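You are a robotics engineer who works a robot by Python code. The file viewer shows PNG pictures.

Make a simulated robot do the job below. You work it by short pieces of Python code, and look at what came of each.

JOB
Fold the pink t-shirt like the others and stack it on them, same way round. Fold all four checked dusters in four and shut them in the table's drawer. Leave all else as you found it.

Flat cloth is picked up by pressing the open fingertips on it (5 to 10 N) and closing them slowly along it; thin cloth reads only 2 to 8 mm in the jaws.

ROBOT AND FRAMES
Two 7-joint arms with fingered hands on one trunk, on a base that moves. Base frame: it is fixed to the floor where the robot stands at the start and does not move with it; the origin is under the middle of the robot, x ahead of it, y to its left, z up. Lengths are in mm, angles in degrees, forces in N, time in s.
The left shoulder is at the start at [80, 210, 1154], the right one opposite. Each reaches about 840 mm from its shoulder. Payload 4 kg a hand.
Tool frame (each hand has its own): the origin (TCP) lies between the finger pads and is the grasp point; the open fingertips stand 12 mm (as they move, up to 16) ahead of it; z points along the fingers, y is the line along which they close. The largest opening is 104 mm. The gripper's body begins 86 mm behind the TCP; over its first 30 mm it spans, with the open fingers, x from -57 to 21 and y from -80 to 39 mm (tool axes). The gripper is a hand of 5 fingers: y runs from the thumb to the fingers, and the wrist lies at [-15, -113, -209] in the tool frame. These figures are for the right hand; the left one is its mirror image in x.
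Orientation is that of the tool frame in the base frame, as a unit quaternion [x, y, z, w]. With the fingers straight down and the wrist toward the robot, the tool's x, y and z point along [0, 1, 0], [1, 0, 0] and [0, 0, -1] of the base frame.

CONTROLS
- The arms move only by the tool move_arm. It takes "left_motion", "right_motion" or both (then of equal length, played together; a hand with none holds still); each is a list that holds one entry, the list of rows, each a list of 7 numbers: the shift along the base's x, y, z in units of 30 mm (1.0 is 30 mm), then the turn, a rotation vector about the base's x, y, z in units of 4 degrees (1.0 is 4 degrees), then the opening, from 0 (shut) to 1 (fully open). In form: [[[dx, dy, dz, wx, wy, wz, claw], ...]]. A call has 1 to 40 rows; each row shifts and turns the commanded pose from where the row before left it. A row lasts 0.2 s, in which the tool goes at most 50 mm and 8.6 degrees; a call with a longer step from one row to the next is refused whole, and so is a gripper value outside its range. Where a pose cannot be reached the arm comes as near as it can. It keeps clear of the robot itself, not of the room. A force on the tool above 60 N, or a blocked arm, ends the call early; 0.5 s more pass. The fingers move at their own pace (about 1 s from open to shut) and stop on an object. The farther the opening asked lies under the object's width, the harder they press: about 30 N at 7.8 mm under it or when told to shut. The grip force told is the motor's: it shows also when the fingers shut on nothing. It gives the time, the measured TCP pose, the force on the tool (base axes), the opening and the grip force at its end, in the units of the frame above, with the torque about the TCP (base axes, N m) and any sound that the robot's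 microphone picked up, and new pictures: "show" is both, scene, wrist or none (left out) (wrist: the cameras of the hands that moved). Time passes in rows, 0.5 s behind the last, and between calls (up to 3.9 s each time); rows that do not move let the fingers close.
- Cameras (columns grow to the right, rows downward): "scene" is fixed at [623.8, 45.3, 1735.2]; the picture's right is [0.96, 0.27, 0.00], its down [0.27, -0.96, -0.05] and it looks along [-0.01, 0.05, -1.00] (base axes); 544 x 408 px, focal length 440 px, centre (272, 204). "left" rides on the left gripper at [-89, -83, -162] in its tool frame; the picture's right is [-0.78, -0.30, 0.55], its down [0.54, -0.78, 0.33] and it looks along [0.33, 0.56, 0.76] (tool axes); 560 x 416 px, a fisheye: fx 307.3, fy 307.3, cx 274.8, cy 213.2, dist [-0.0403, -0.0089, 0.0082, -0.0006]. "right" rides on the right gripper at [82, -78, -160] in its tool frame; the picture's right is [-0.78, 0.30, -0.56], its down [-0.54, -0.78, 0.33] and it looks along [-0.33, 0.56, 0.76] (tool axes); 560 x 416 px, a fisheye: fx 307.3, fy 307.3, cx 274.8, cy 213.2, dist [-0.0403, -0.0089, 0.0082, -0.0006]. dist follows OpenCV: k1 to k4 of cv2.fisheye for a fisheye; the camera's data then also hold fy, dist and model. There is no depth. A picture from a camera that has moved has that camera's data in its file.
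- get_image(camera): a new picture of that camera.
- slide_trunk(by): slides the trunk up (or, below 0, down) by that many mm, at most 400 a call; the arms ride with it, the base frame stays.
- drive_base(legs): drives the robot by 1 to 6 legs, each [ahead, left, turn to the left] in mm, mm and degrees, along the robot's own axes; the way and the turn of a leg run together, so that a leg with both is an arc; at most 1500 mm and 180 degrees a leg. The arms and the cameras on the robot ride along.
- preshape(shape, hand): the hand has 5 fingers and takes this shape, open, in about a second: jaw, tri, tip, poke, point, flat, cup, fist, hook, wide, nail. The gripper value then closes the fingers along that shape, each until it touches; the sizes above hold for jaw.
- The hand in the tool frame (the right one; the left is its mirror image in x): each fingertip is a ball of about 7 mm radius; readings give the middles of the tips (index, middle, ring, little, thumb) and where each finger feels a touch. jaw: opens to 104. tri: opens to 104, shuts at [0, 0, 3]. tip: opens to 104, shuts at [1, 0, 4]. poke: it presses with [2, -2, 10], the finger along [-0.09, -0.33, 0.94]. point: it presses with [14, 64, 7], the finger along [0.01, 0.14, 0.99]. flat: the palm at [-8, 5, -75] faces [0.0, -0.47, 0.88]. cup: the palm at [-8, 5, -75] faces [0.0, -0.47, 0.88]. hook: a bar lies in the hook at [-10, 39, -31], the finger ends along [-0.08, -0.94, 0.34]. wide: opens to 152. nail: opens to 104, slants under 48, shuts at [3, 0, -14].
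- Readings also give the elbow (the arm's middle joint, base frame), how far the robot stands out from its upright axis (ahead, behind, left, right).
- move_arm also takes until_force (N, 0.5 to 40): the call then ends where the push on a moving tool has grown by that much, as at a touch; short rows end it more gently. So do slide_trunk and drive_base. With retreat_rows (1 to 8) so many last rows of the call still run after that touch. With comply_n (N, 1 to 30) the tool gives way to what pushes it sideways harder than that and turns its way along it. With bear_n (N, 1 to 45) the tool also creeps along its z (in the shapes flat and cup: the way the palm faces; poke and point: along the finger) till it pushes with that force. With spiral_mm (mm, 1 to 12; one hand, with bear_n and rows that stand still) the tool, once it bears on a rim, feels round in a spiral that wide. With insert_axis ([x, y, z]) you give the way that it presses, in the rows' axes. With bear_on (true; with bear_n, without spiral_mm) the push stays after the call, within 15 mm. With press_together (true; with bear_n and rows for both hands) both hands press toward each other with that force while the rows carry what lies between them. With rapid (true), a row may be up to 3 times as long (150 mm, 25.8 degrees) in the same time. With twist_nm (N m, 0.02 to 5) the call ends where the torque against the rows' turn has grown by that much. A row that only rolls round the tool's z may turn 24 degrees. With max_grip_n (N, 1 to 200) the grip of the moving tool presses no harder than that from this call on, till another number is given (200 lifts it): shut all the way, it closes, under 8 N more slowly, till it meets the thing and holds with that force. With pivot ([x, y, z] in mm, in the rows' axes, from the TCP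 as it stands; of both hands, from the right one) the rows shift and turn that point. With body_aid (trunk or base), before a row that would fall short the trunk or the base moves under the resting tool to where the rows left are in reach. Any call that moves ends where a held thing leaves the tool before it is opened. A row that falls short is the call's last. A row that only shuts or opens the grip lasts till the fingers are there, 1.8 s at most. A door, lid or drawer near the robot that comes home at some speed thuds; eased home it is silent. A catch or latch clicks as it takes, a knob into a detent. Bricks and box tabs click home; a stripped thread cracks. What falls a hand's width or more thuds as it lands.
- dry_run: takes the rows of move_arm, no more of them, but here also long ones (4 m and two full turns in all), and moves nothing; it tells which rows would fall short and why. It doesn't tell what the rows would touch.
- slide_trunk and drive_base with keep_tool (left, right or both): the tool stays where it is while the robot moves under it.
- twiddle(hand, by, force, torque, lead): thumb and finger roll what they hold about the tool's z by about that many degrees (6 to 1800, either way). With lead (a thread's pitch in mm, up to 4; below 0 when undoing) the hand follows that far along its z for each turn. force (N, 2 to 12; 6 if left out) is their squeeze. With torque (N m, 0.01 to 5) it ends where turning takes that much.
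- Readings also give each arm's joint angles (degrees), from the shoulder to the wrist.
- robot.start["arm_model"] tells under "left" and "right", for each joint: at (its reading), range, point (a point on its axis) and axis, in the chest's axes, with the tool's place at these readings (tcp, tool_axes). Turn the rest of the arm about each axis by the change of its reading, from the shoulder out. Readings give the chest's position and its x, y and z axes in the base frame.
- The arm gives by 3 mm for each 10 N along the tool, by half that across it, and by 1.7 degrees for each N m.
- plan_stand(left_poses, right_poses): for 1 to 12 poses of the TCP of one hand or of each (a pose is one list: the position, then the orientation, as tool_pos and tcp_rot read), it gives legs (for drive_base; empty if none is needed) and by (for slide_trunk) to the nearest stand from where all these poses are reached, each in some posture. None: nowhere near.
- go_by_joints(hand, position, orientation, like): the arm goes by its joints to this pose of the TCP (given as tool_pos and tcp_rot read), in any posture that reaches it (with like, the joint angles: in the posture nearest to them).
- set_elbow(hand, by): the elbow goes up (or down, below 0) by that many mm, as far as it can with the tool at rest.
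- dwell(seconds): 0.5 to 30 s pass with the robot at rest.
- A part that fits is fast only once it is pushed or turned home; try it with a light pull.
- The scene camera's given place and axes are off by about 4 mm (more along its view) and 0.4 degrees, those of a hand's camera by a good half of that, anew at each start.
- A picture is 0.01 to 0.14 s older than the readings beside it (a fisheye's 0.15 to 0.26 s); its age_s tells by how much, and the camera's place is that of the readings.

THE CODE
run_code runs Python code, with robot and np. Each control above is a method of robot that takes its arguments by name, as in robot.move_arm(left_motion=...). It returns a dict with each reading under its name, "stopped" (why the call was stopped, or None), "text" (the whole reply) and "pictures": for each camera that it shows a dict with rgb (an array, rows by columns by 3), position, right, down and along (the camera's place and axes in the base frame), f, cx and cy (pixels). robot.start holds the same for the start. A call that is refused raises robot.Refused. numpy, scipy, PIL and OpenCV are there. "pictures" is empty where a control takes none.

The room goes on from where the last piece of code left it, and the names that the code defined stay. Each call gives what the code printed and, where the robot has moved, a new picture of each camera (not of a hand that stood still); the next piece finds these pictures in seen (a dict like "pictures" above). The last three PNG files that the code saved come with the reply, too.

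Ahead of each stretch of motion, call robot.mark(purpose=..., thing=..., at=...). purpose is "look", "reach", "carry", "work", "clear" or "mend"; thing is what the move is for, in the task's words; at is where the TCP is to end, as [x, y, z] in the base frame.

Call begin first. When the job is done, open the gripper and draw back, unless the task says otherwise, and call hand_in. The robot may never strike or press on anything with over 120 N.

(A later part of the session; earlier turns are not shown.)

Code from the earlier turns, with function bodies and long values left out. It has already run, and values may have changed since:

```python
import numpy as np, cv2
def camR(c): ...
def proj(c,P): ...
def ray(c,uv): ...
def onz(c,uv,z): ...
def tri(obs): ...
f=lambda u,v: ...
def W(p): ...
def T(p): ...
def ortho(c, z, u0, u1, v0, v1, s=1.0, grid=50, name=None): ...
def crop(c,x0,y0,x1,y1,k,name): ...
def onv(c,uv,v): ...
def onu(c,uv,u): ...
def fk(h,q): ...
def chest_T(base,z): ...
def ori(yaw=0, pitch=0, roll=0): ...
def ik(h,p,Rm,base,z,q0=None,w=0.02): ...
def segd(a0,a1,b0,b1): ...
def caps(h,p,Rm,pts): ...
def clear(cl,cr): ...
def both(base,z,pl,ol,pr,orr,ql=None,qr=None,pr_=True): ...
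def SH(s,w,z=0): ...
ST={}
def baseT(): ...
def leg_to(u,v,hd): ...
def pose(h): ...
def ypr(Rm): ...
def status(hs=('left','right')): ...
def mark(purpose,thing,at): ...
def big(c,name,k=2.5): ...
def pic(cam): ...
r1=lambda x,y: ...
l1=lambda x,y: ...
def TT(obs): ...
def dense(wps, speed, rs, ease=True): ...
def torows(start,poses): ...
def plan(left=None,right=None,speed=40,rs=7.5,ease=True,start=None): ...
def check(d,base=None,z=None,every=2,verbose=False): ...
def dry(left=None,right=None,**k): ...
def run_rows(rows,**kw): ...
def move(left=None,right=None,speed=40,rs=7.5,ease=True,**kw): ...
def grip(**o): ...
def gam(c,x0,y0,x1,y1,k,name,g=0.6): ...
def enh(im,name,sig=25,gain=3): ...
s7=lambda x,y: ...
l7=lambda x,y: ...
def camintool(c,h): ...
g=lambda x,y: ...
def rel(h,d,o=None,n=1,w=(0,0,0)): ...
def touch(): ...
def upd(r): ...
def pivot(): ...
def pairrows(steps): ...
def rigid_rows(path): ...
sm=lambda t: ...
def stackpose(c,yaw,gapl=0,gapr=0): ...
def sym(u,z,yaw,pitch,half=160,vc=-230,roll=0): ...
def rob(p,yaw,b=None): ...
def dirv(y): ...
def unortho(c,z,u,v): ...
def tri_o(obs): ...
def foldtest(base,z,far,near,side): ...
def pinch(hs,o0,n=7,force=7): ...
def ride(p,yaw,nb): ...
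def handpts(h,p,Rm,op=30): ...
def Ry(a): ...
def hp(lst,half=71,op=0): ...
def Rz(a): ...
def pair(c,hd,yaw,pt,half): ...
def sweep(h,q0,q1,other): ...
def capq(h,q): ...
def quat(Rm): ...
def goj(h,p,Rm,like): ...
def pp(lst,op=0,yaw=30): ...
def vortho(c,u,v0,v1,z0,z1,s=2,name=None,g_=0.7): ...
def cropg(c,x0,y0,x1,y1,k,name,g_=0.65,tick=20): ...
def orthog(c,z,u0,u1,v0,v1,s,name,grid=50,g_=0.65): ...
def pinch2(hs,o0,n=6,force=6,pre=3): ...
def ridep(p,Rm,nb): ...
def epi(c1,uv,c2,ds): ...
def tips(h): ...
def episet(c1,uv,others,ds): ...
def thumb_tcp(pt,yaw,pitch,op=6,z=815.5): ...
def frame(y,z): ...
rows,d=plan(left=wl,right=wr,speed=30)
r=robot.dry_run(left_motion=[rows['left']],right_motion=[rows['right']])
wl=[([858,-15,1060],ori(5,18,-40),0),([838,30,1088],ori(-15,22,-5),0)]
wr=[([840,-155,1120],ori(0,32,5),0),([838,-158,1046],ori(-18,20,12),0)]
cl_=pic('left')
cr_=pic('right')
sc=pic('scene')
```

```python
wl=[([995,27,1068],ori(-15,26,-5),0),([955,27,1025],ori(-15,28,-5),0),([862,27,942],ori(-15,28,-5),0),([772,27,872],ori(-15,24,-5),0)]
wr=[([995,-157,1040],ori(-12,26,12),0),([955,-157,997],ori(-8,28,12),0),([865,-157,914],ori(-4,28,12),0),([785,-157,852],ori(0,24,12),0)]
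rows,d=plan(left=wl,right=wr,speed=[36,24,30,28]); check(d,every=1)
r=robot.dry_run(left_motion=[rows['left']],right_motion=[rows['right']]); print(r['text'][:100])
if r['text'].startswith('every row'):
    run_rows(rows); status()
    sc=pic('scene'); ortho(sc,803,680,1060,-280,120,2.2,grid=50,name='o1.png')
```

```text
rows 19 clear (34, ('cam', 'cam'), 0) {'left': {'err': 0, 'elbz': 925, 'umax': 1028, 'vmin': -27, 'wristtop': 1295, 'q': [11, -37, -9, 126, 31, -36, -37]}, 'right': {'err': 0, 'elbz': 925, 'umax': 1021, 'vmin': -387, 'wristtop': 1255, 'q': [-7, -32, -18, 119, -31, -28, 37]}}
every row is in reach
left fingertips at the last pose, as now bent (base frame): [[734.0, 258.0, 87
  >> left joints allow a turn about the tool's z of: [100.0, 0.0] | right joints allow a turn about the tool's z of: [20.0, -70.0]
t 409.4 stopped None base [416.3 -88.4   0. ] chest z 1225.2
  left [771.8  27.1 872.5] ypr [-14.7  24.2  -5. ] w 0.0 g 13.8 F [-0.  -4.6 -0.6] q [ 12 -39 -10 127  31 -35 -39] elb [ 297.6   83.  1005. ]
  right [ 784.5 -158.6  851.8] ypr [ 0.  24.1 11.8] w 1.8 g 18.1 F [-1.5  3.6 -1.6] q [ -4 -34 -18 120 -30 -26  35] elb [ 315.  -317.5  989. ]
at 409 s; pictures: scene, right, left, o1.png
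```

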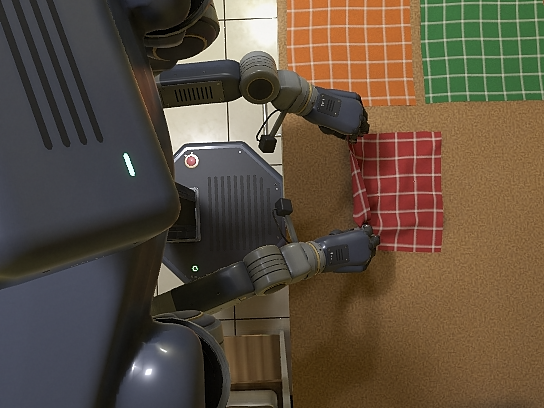

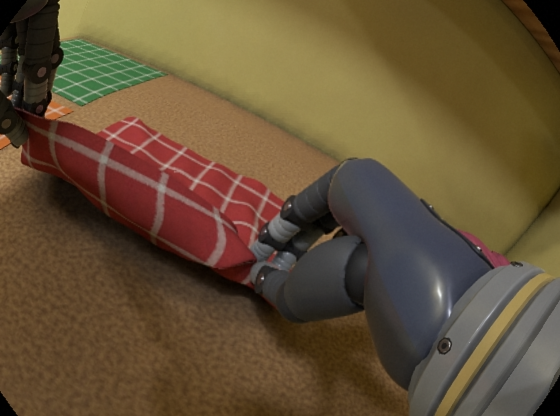

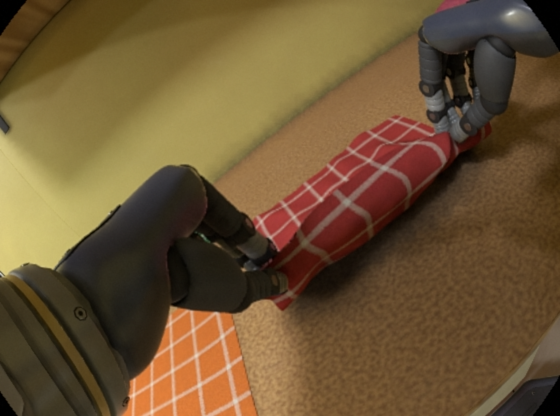

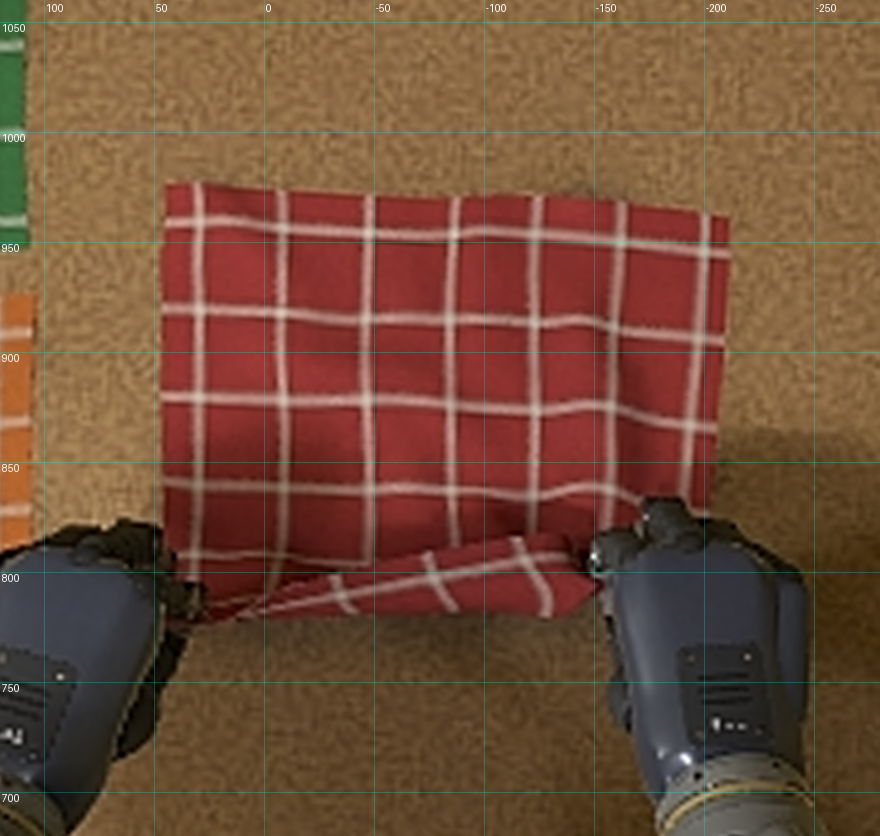

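```python
wl=[([835,26,918],ori(-15,12,-5),0),([905,25,880],ori(-15,0,-3),0),([947,24,828],ori(-15,-8,0),0)]
wr=[([832,-158,895],ori(-8,12,10),0),([885,-158,866],ori(-14,2,8),0),([914,-158,828],ori(-18,-5,5),0)]
rows,d=plan(left=wl,right=wr,speed=[28,28,22]); check(d,every=1)
run_rows(rows); status()
sc=pic('scene'); ortho(sc,803,680,1060,-280,120,2.2,grid=50,name='o1.png')
```

```text
rows 10 clear (-17, ('cam', 'cam'), 9) {'left': {'err': 0, 'elbz': 925, 'umax': 1014, 'vmin': -66, 'wristtop': 1161, 'q': [9, 25, -25, 84, 10, -78, 2]}, 'right': {'err': 0, 'elbz': 925, 'umax': 967, 'vmin': -378, 'wristtop': 1134, 'q': [-4, 18, -25, 91, -12, -82, 48]}}
  >> left joints allow a turn about the tool's z of: [110.0, -130.0] | right joints allow a turn about the tool's z of: [140.0, -210.0]
t 412.1 stopped None base [416.3 -88.4   0. ] chest z 1225.3
  left [947.6  23.9 828. ] ypr [-15.2  -8.1  -0.1] w 0.0 g 13.8 F [-1.  -2.3  0.3] q [ 14  26 -33  85  12 -78   5] elb [607.  163.3 948. ]
  right [ 914.2 -158.2  828.2] ypr [-18.3  -5.    5.1] w 1.7 g 17.9 F [-1.   1.6  1.4] q [ -1  17 -28  93 -12 -83  49] elb [ 572.3 -304.5  934. ]
at 412 s; pictures: scene, right, left, o1.png
```

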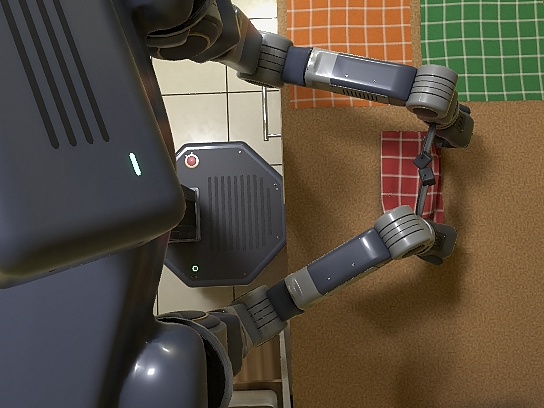

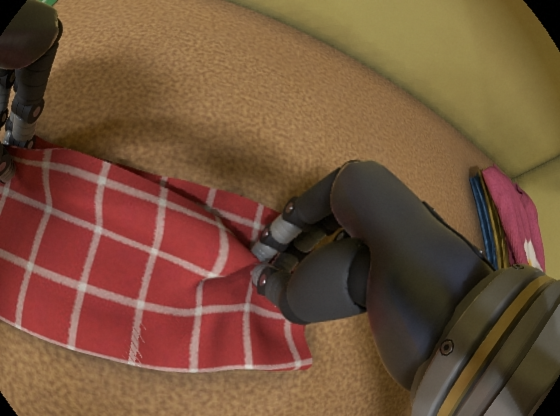

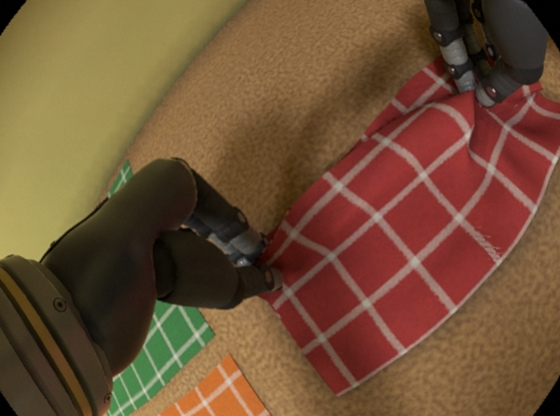

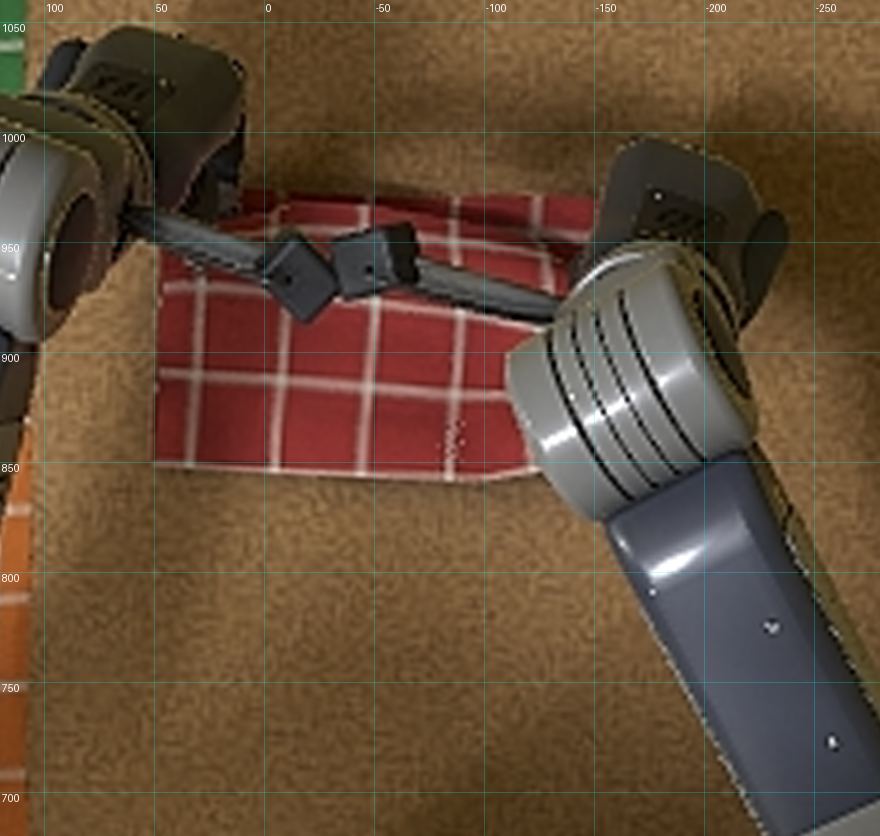

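```python
def check2(d,base=None,z=None,every=1):
    base=baseT() if base is None else base; z=ST['chest position'][2] if z is None else z
    q={h:np.array(ST[h+'_joint angles'],float) for h in ('left','right')}
    N=len(next(iter(d.values()))); worst=(1e9,None,0); j6={h:-999 for h in d}; err=0; top=0; um=0; vm=0; zl=1e9
    for i in sorted(set(list(range(0,N,every))+[N-1])):
        cp={}
        for h in ('left','right'):
            p,Rm=d[h][i][:2] if h in d else pose(h)
            q[h],e1,e2,pts=ik(h,p,Rm,base,z,q[h]); cp[h]=caps(h,p,Rm,pts)
            if h in d:
                j6[h]=max(j6[h],q[h][5]); err=max(err,e1)
                for k_,(a,b,r_) in cp[h].items():
                    for x in (a,b):
                        if x[0]+r_>941: top=max(top,x[2]+r_)
                        um=max(um,x[0]+r_); vm=min(vm,x[1]-r_)
                        if k_ not in('fing',) and x[0]+r_>637: zl=min(zl,x[2]-r_)
        c=clear(cp['left'],cp['right'])
        if c[0]<worst[0]: worst=(c[0],c[1],i)
    print('rows',N,'clear',worst,'j6max',{h:round(x) for h,x in j6.items()},'err',round(err),'shelf top',round(top),'umax',round(um),'vmin',round(vm),'zlow',round(zl),{h:[int(x) for x in np.round(q[h])] for h in d})
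    return worst[0],max(j6.values()),top,zl
def go(left=None,right=None,speed=40,rs=7.5,ease=True,minclear=8,j6lim=-24,**kw):
    rows,d=plan(left,right,speed,rs,ease); c,j6,top,zl=check2(d)
    if c<minclear or j6>j6lim or top>1325 or zl<802: print('NOT RUN (check)'); return False
    r=robot.dry_run(**{h+'_motion':[rows[h][:40]] for h in rows})
    if not r['text'].startswith('every row'): print('NOT RUN',r['text'][:400]); return False
    run_rows(rows,**kw); return True
mark('clear','red duster',[940,-230,900])
rows={'left':rel('left',[3,5,0],24)+rel('left',[12,10,0],30),'right':rel('right',[4,-5,-2],30)+rel('right',[16,-16,-3],50)}
run_rows(rows)
go(left=[([970,55,865],ori(-25,0,0),40),([925,95,915],ori(-55,10,0),50)],right=[([945,-195,860],ori(-5,0,0),50),([915,-270,915],ori(45,10,0),50)],speed=[26,36],minclear=-5); status()
sc=pic('scene'); ortho(sc,803,760,1060,-280,120,2.4,grid=50,name='o1.png')
```

```text
>> left joints allow a turn about the tool's z of: [100.0, -130.0] | right joints allow a turn about the tool's z of: [140.0, -180.0]
rows 10 clear (32, ('cam', 'cam'), 0) j6max {'left': -75, 'right': -76} err 0 shelf top 1073 umax 1031 vmin -437 zlow 847 {'left': [35, 28, -26, 91, 53, -89, -52], 'right': [30, 21, -20, 99, 44, -87, -45]}
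  >> left joints allow a turn about the tool's z of: [150.0, -130.0] | right joints allow a turn about the tool's z of: [120.0, -160.0]
t 415.7 stopped None base [416.3 -88.4   0. ] chest z 1225.2
  left [924.7  95.1 915. ] ypr [-54.9   9.9  -0. ] w 48.2 g 0.1 F [ 1.  -1.8 -0.2] q [ 35  27 -26  93  52 -90 -52] elb [591.4 199.8 950. ]
  right [ 915.9 -269.8  915.5] ypr [45.3 10.2  0.1] w 50.3 g 0.0 F [ 0.6  0.5 -0.1] q [ 30  20 -18 100  44 -88 -46] elb [ 571.8 -345.3  938. ]
at 416 s; pictures: scene, right, left, o1.png
```

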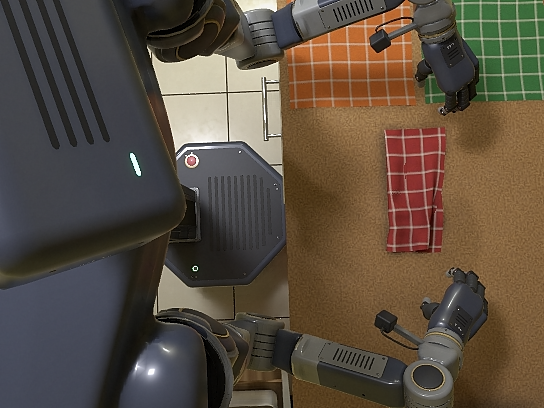

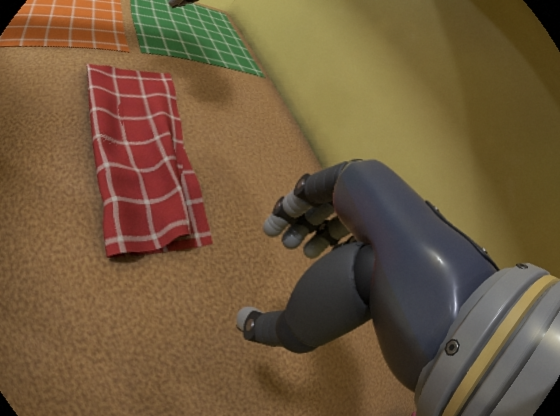

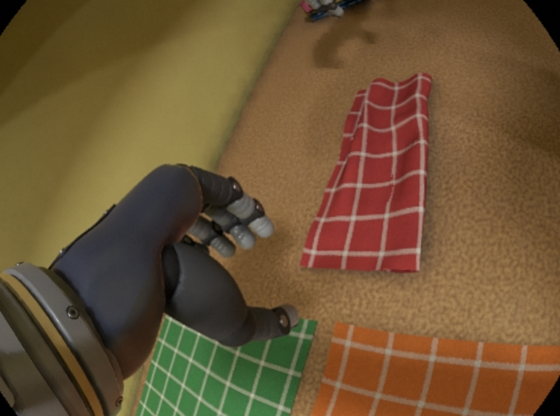

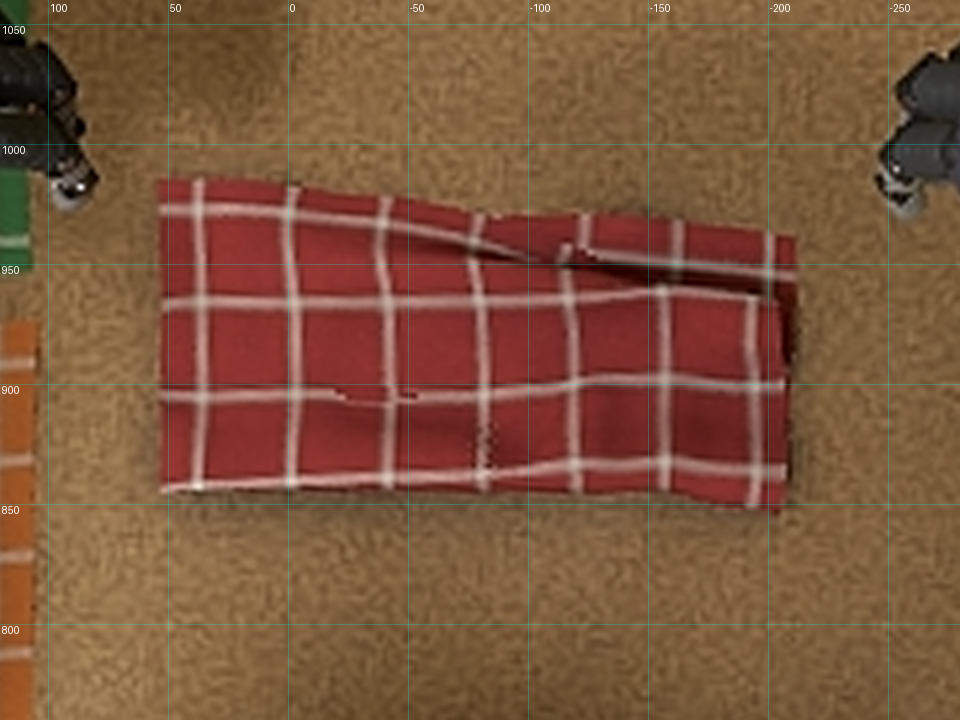

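```python
cl_=pic('left'); cr_=pic('right')
cropg(cr_,90,150,230,270,6.8,'o1.png',g_=0.6,tick=10); cropg(cl_,330,60,445,175,7.5,'o2.png',g_=0.6,tick=10)
print(TT([(cl_,(374,80)),(cr_,(189,236))]),TT([(cl_,(398,84)),(cr_,(150,251))]),TT([(cl_,(430,75)),(cr_,(107,254))]))
```

```text
(array([ 926.3, -202.2,  817.5]), [array([-0.6, -0.1]), array([-0.8,  0.3])]) (array([ 893.6, -203.1,  799.7]), [array([1.7, 0.2]), array([ 2.3, -0.8])]) (array([ 846.3, -201. ,  807.1]), [array([-0.3, -0. ]), array([-0.4,  0.1])])
at 416 s; pictures: o1.png, o2.png
```

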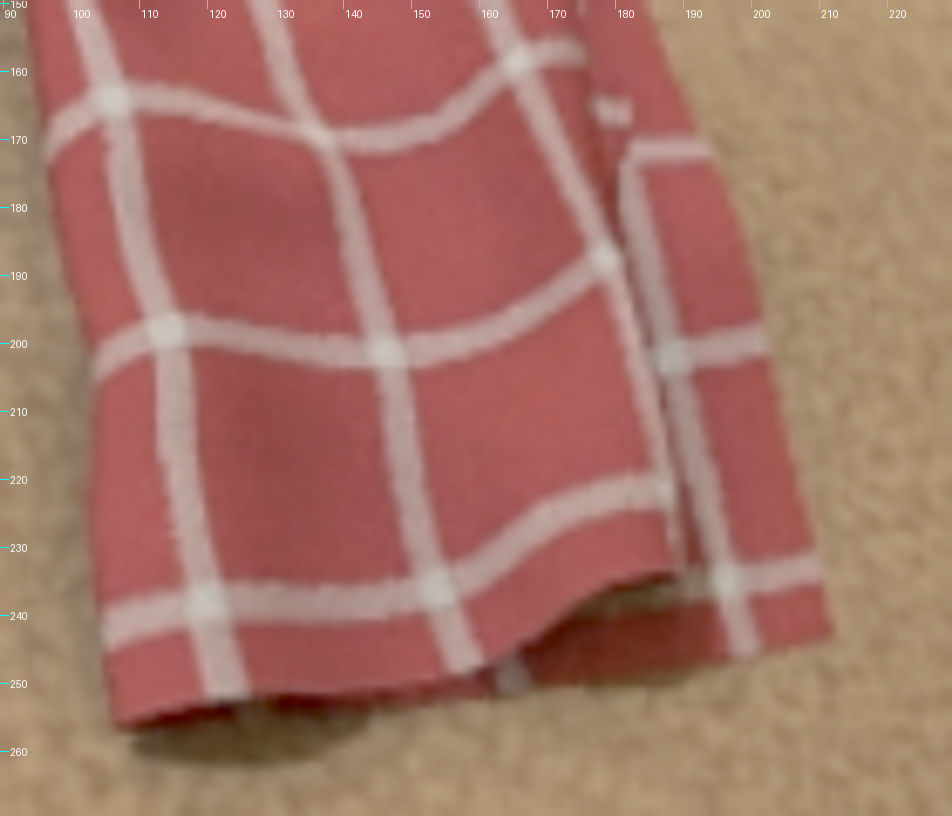

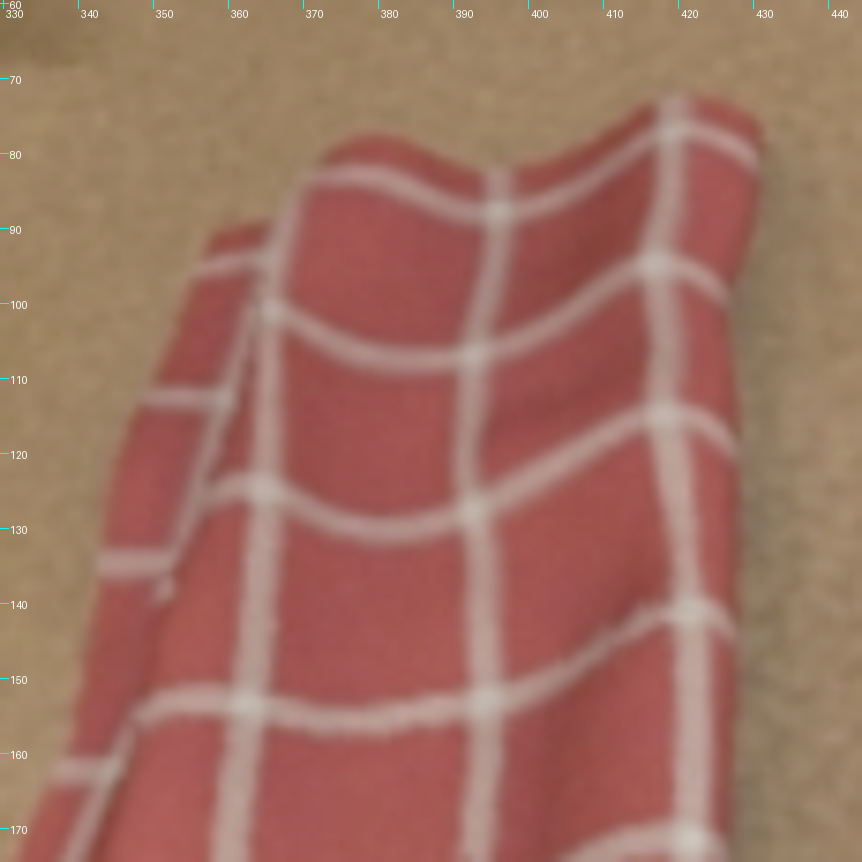

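```python
orr=ori(80,43,0); op=60
def tcp_for_thumb(pt,Rm,op): return np.array(pt,float)-Rm@np.array([0,-(op/2+8),3.3])
wr=[(tcp_for_thumb(p,orr,op),orr,op) for p in ((915,-245,830),(916,-222,810.5),(920,-183,811))]
print([np.round(x[0]) for x in wr])
rows,d=plan(right=wr,speed=[36,18,12]); check2(d)
# thumb joints seen in the right camera, for table clearance
p0,R0=pose('right')
for uv in ((255,323),(290,340),(335,345)):
    d_=T(ray(cr_,uv)); c0=T(cr_['position']); a=R0.T@(c0-p0); b=R0.T@d_; s=(-2-a[0])/b[0]; q=a+b*s; print(uv,np.round(q),'z at pose',round((wr[-1][0]+orr@q)[2]))
```

```text
[array([ 919., -220.,  858.]), array([ 920., -197.,  839.]), array([ 924., -158.,  839.])]
rows 13 clear (214, ('fing', 'fing'), 12) j6max {'right': -86} err 0 shelf top 1017 umax 978 vmin -497 zlow 844 {'right': [19, 27, -14, 53, 87, -86, -100]}
(255, 323) [ -2. -35.   1.] z at pose 815
(290, 340) [ -2. -46. -39.] z at pose 836
(335, 345) [ -2. -49. -70.] z at pose 858
at 416 s; pictures: none, as the robot has not moved
```

```python
mark('mend','tucked corner of the red duster',wr[-1][0])
go(right=wr,speed=[36,18,12]); status(['right'])
cr_=pic('right'); cropg(cr_,130,170,380,400,3.6,'o1.png',g_=0.6)
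cl_=pic('left'); cropg(cl_,320,40,450,175,6.5,'o2.png',g_=0.6,tick=10)
```

```text
rows 13 clear (214, ('fing', 'fing'), 12) j6max {'right': -86} err 0 shelf top 1017 umax 978 vmin -497 zlow 844 {'right': [19, 27, -14, 53, 87, -86, -100]}
  >> right joints allow a turn about the tool's z of: [250.0, -90.0]
t 418.8 stopped None base [416.3 -88.4   0. ] chest z 1224.9
  right [ 924.1 -158.1  839.1] ypr [79.4 42.8  0.3] w 59.2 g 0.1 F [-0.4 -2.3 -0.4] q [ 22  25 -17  56  87 -86 -99] elb [ 599.  -342.5  945. ]
at 419 s; pictures: scene, right, o1.png, o2.png
```

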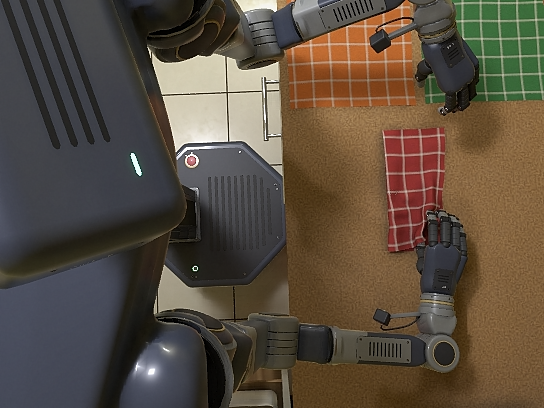

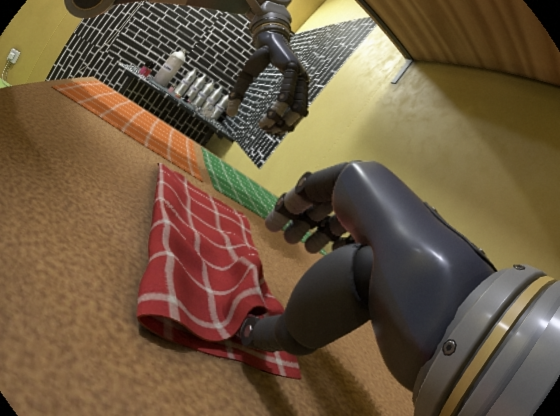

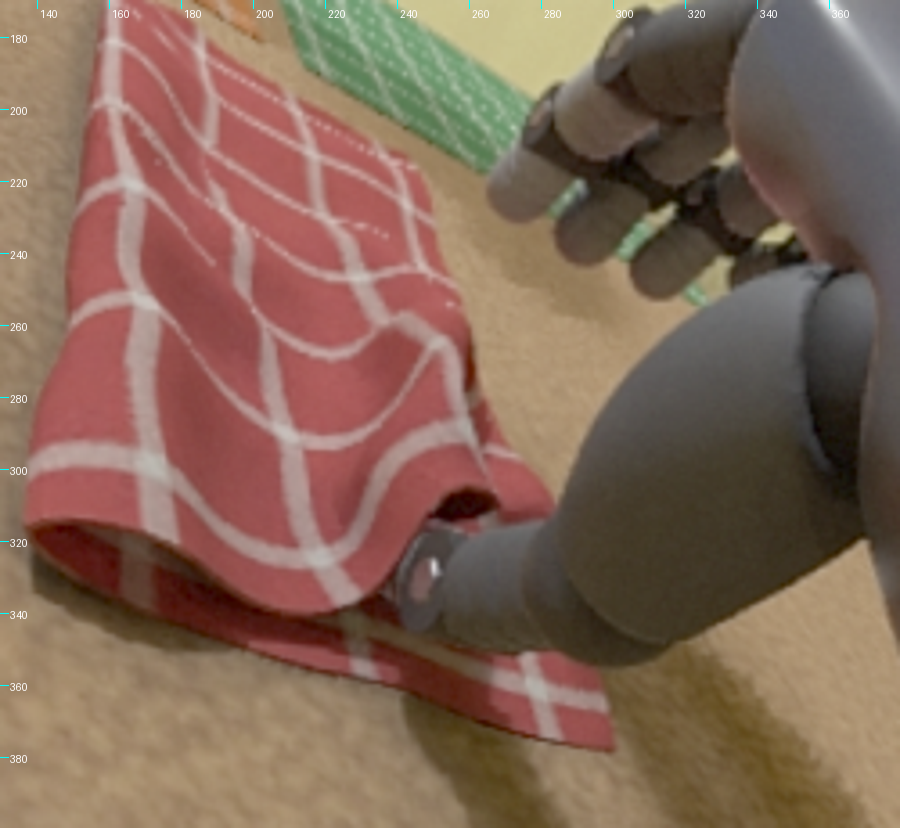

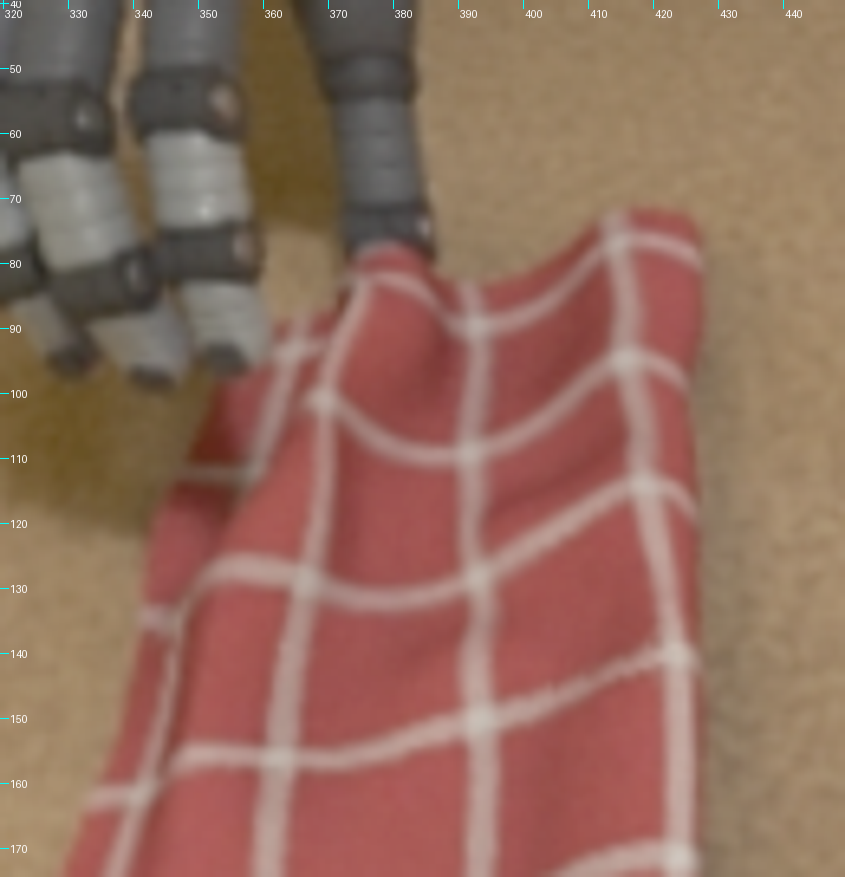

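```python
p0=pose('right')[0]
go(right=[(p0+[3,5,20],orr,op),(p0+[30,6,28],orr,op),(p0+[72,0,26],orr,op),(p0+[85,-40,50],orr,op)],speed=[10,14,18,26]); status(['right'])
sc=pic('scene'); ortho(sc,803,760,1060,-280,120,2.4,grid=50,name='o1.png')
cl_=pic('left'); cropg(cl_,290,40,450,280,3.8,'o2.png',g_=0.6,tick=20)
```

```text
rows 10 clear (203, ('fing', 'fing'), 3) j6max {'right': -84} err 0 shelf top 1017 umax 1063 vmin -475 zlow 851 {'right': [19, 48, -15, 30, 92, -89, -103]}
  >> right joints allow a turn about the tool's z of: [240.0, -20.0]
t 421.5 stopped None base [416.3 -88.4   0. ] chest z 1224.9
  right [1009.4 -197.9  888.7] ypr [80.6 42.9 -0.3] w 59.2 g 0.1 F [-0.2 -2.6 -1.3] q [  19   46  -14   34   90  -90 -101] elb [ 689.7 -367.4 1004. ]
at 421 s; pictures: scene, right, o1.png, o2.png
```

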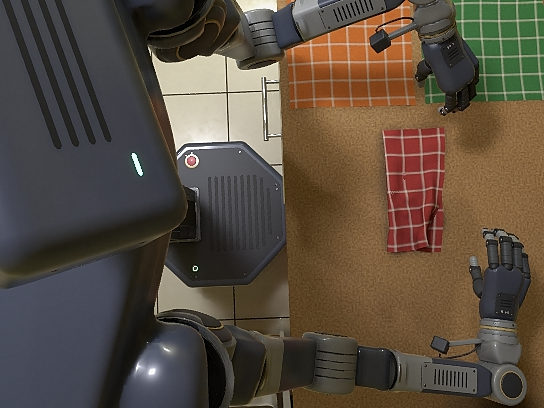

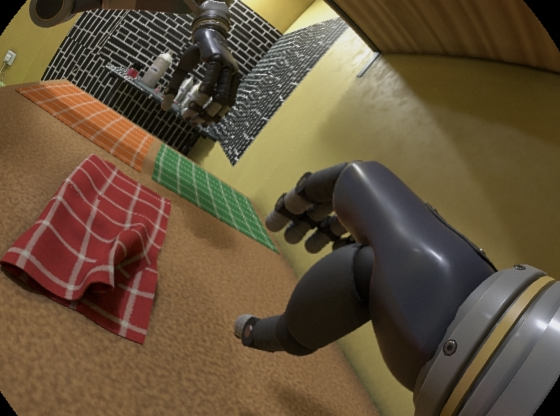

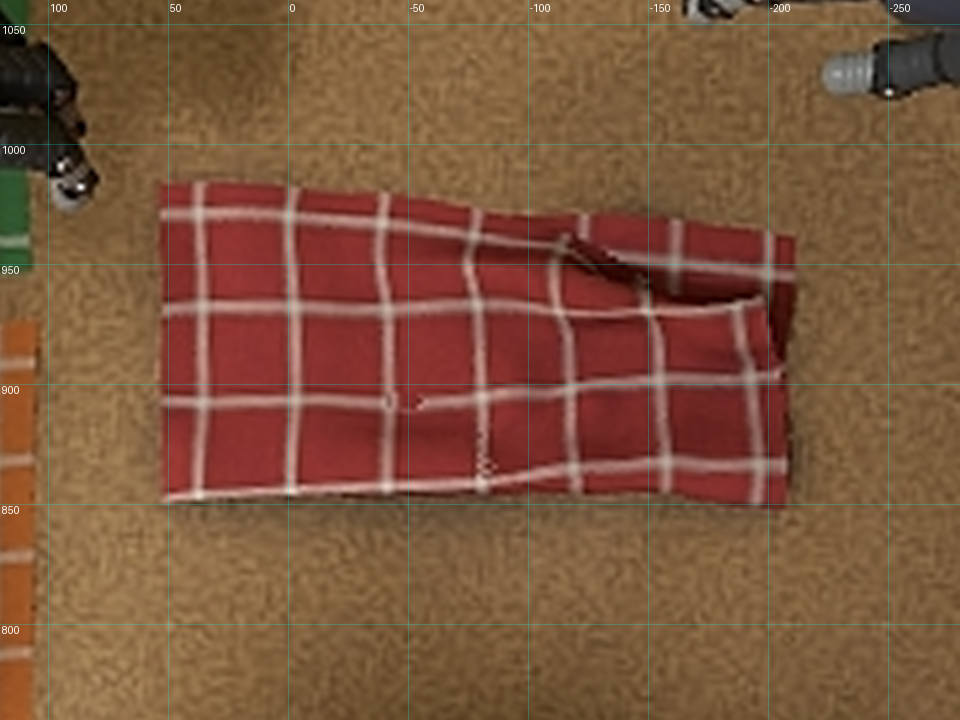

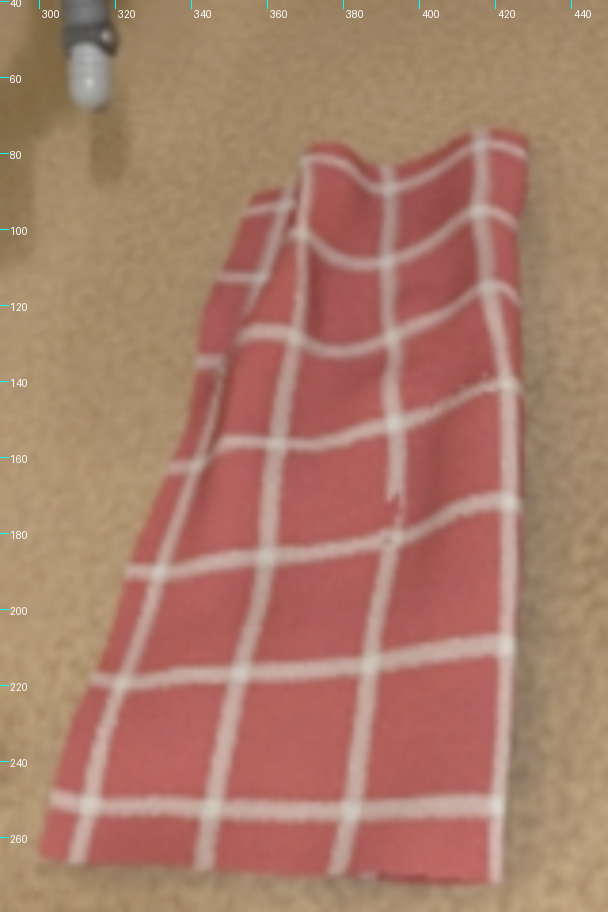

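```python
cr_=pic('right'); cropg(cr_,20,190,190,350,5.6,'o1.png',g_=0.5,tick=10)
```

```text
at 421 s; pictures: o1.png
```

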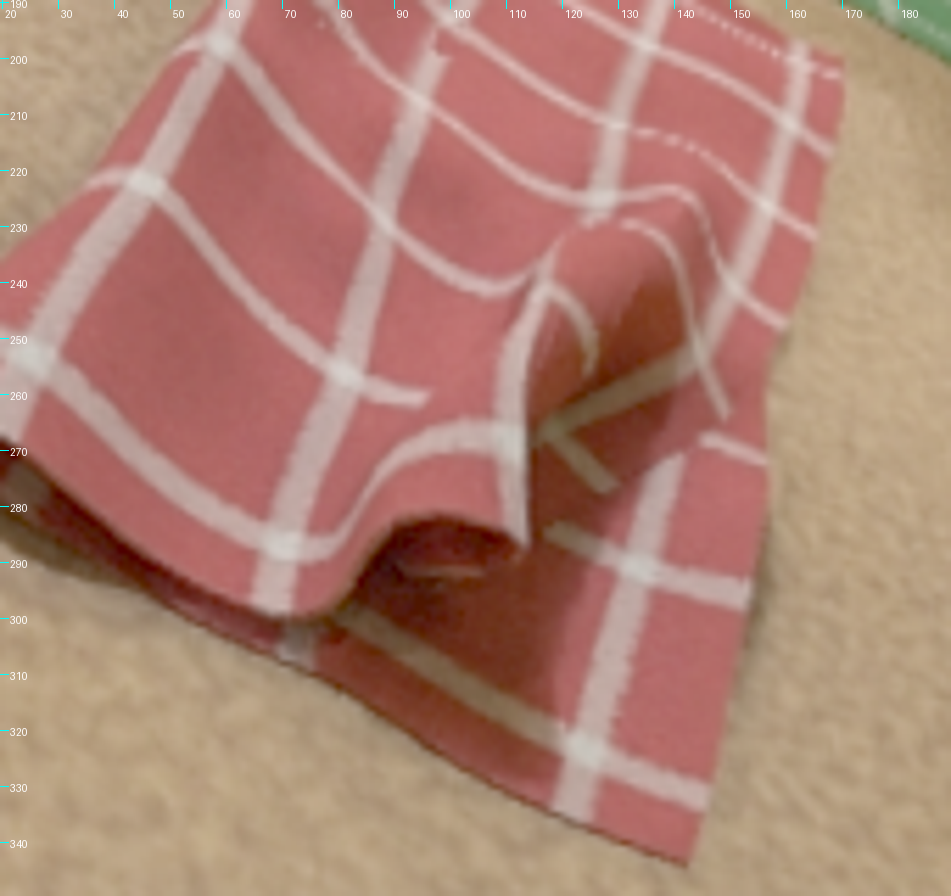

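```python
op=28; orr=ori(80,43,0)
wr=[(tcp_for_thumb(p,orr,op),orr,op) for p in ((935,-240,825),(916,-220,810.5),(917,-180,810.5))]
go(right=wr,speed=[32,16,12]); 
grip(right=[14,0,0],max_grip_n=10); status(['right']); print(ST['right_fingertips'])
p0=pose('right')[0]
go(right=[(p0+[-4,-6,22],orr,0),(p0+[-25,-10,48],orr,0)],speed=12); status(['right'])
cr_=pic('right'); cropg(cr_,130,170,380,400,3.6,'o1.png',g_=0.6)
cl_=pic('left'); cropg(cl_,300,20,450,175,5.8,'o2.png',g_=0.6,tick=10)
```

```text
rows 10 clear (225, ('fing', 'fing'), 9) j6max {'right': -87} err 0 shelf top 1006 umax 1047 vmin -502 zlow 834 {'right': [22, 27, -16, 52, 88, -87, -102]}
  >> right joints allow a turn about the tool's z of: [250.0, -80.0]
  >> right joints allow a turn about the tool's z of: [250.0, -80.0]
t 425.0 stopped None base [416.3 -88.4   0. ] chest z 1225.3
  right [ 919.  -166.5  827.9] ypr [79.9 42.8  0.4] w 0.0 g 0.1 F [-0.4 -1.3  0.2] q [  24   25  -18   54   88  -87 -101] elb [ 598.7 -346.6  946. ]
[[5.7, 7.9, 4.2], [-11.0, 7.2, 4.3], [-28.5, 7.4, -0.3], [-43.3, 9.6, -12.1], [0.0, -7.6, 4.5]]
rows 6 clear (225, ('fing', 'fing'), 0) j6max {'right': -87} err 0 shelf top 973 umax 973 vmin -453 zlow 840 {'right': [27, 22, -17, 67, 86, -91, -92]}
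  >> right joints allow a turn about the tool's z of: [230.0, -100.0]
t 426.7 stopped None base [416.3 -88.4   0. ] chest z 1225.3
  right [ 894.4 -176.8  876.4] ypr [79.6 43.1 -0.2] w 0.0 g 9.9 F [-0.1  0.3 -1.5] q [ 28  20 -16  70  86 -91 -92] elb [ 571.4 -340.   937. ]
at 427 s; pictures: scene, right, o1.png, o2.png
```

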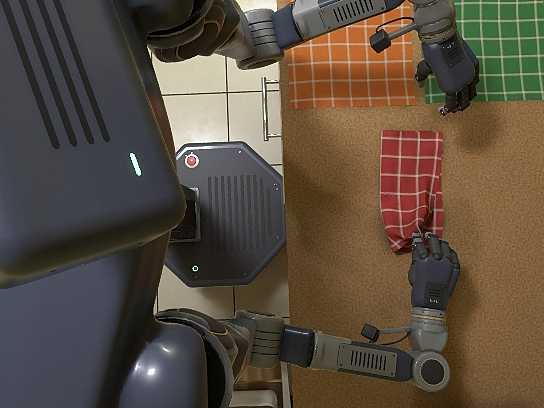

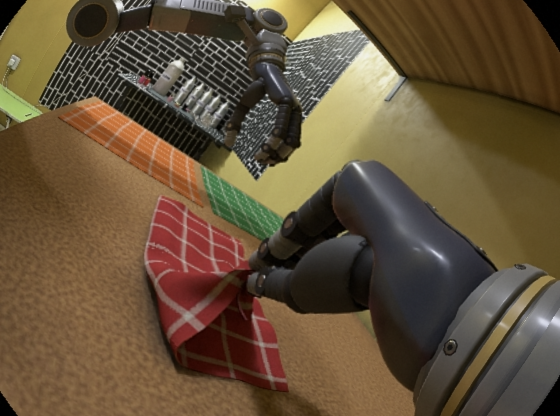

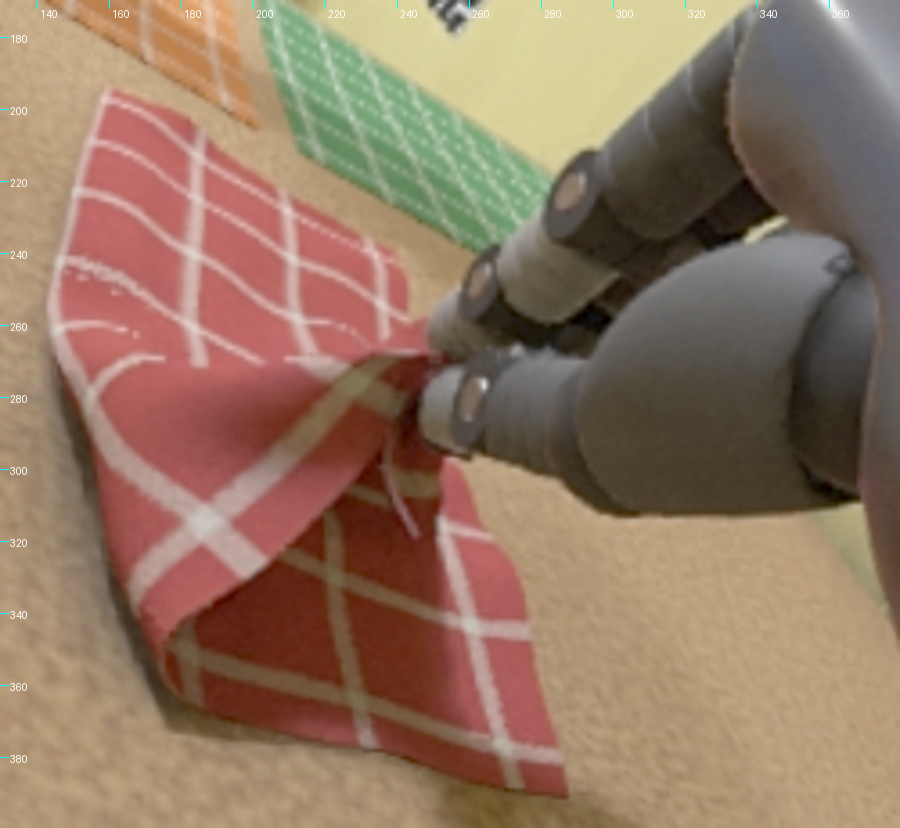

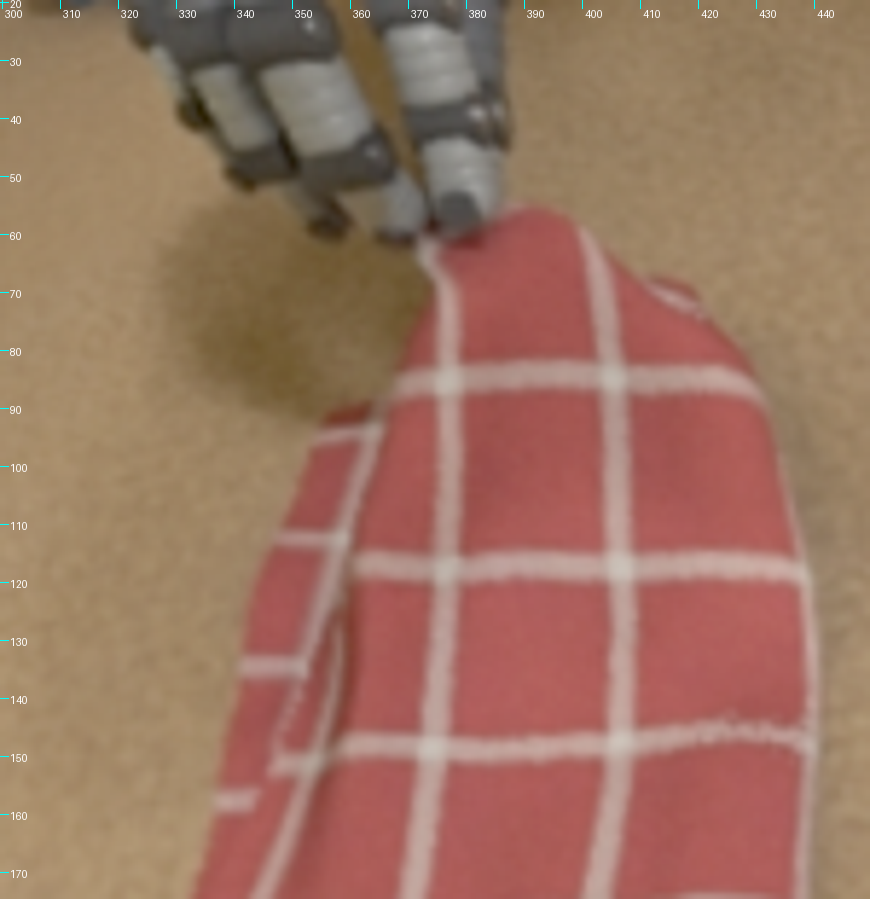

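```python
o2=Ry(48)@ori(80,24,0)
go(right=[([922,-184,862],o2,0)],speed=14); status(['right'])
cr_=pic('right'); cropg(cr_,130,170,380,400,3.6,'o1.png',g_=0.6)
cl_=pic('left'); cropg(cl_,300,20,450,175,5.8,'o2.png',g_=0.6,tick=10)
sc=pic('scene'); ortho(sc,803,760,1060,-280,120,2.4,grid=50,name='o3.png')
```

```text
rows 8 clear (226, ('fing', 'fing'), 0) j6max {'right': -74} err 0 shelf top 972 umax 955 vmin -452 zlow 836 {'right': [28, 7, -17, 83, 79, -74, -135]}
  >> right joints allow a turn about the tool's z of: [100.0, -230.0]
t 429.0 stopped None base [416.3 -88.4   0. ] chest z 1225.3
  right [ 921.5 -183.3  861.4] ypr [102.3  22.8 -52.5] w 0.0 g 10.4 F [-1.1 -1.9  0.6] q [  28    6  -15   84   79  -75 -135] elb [ 507.5 -306.8  925. ]
at 429 s; pictures: scene, right, o1.png, o2.png, o3.png
```

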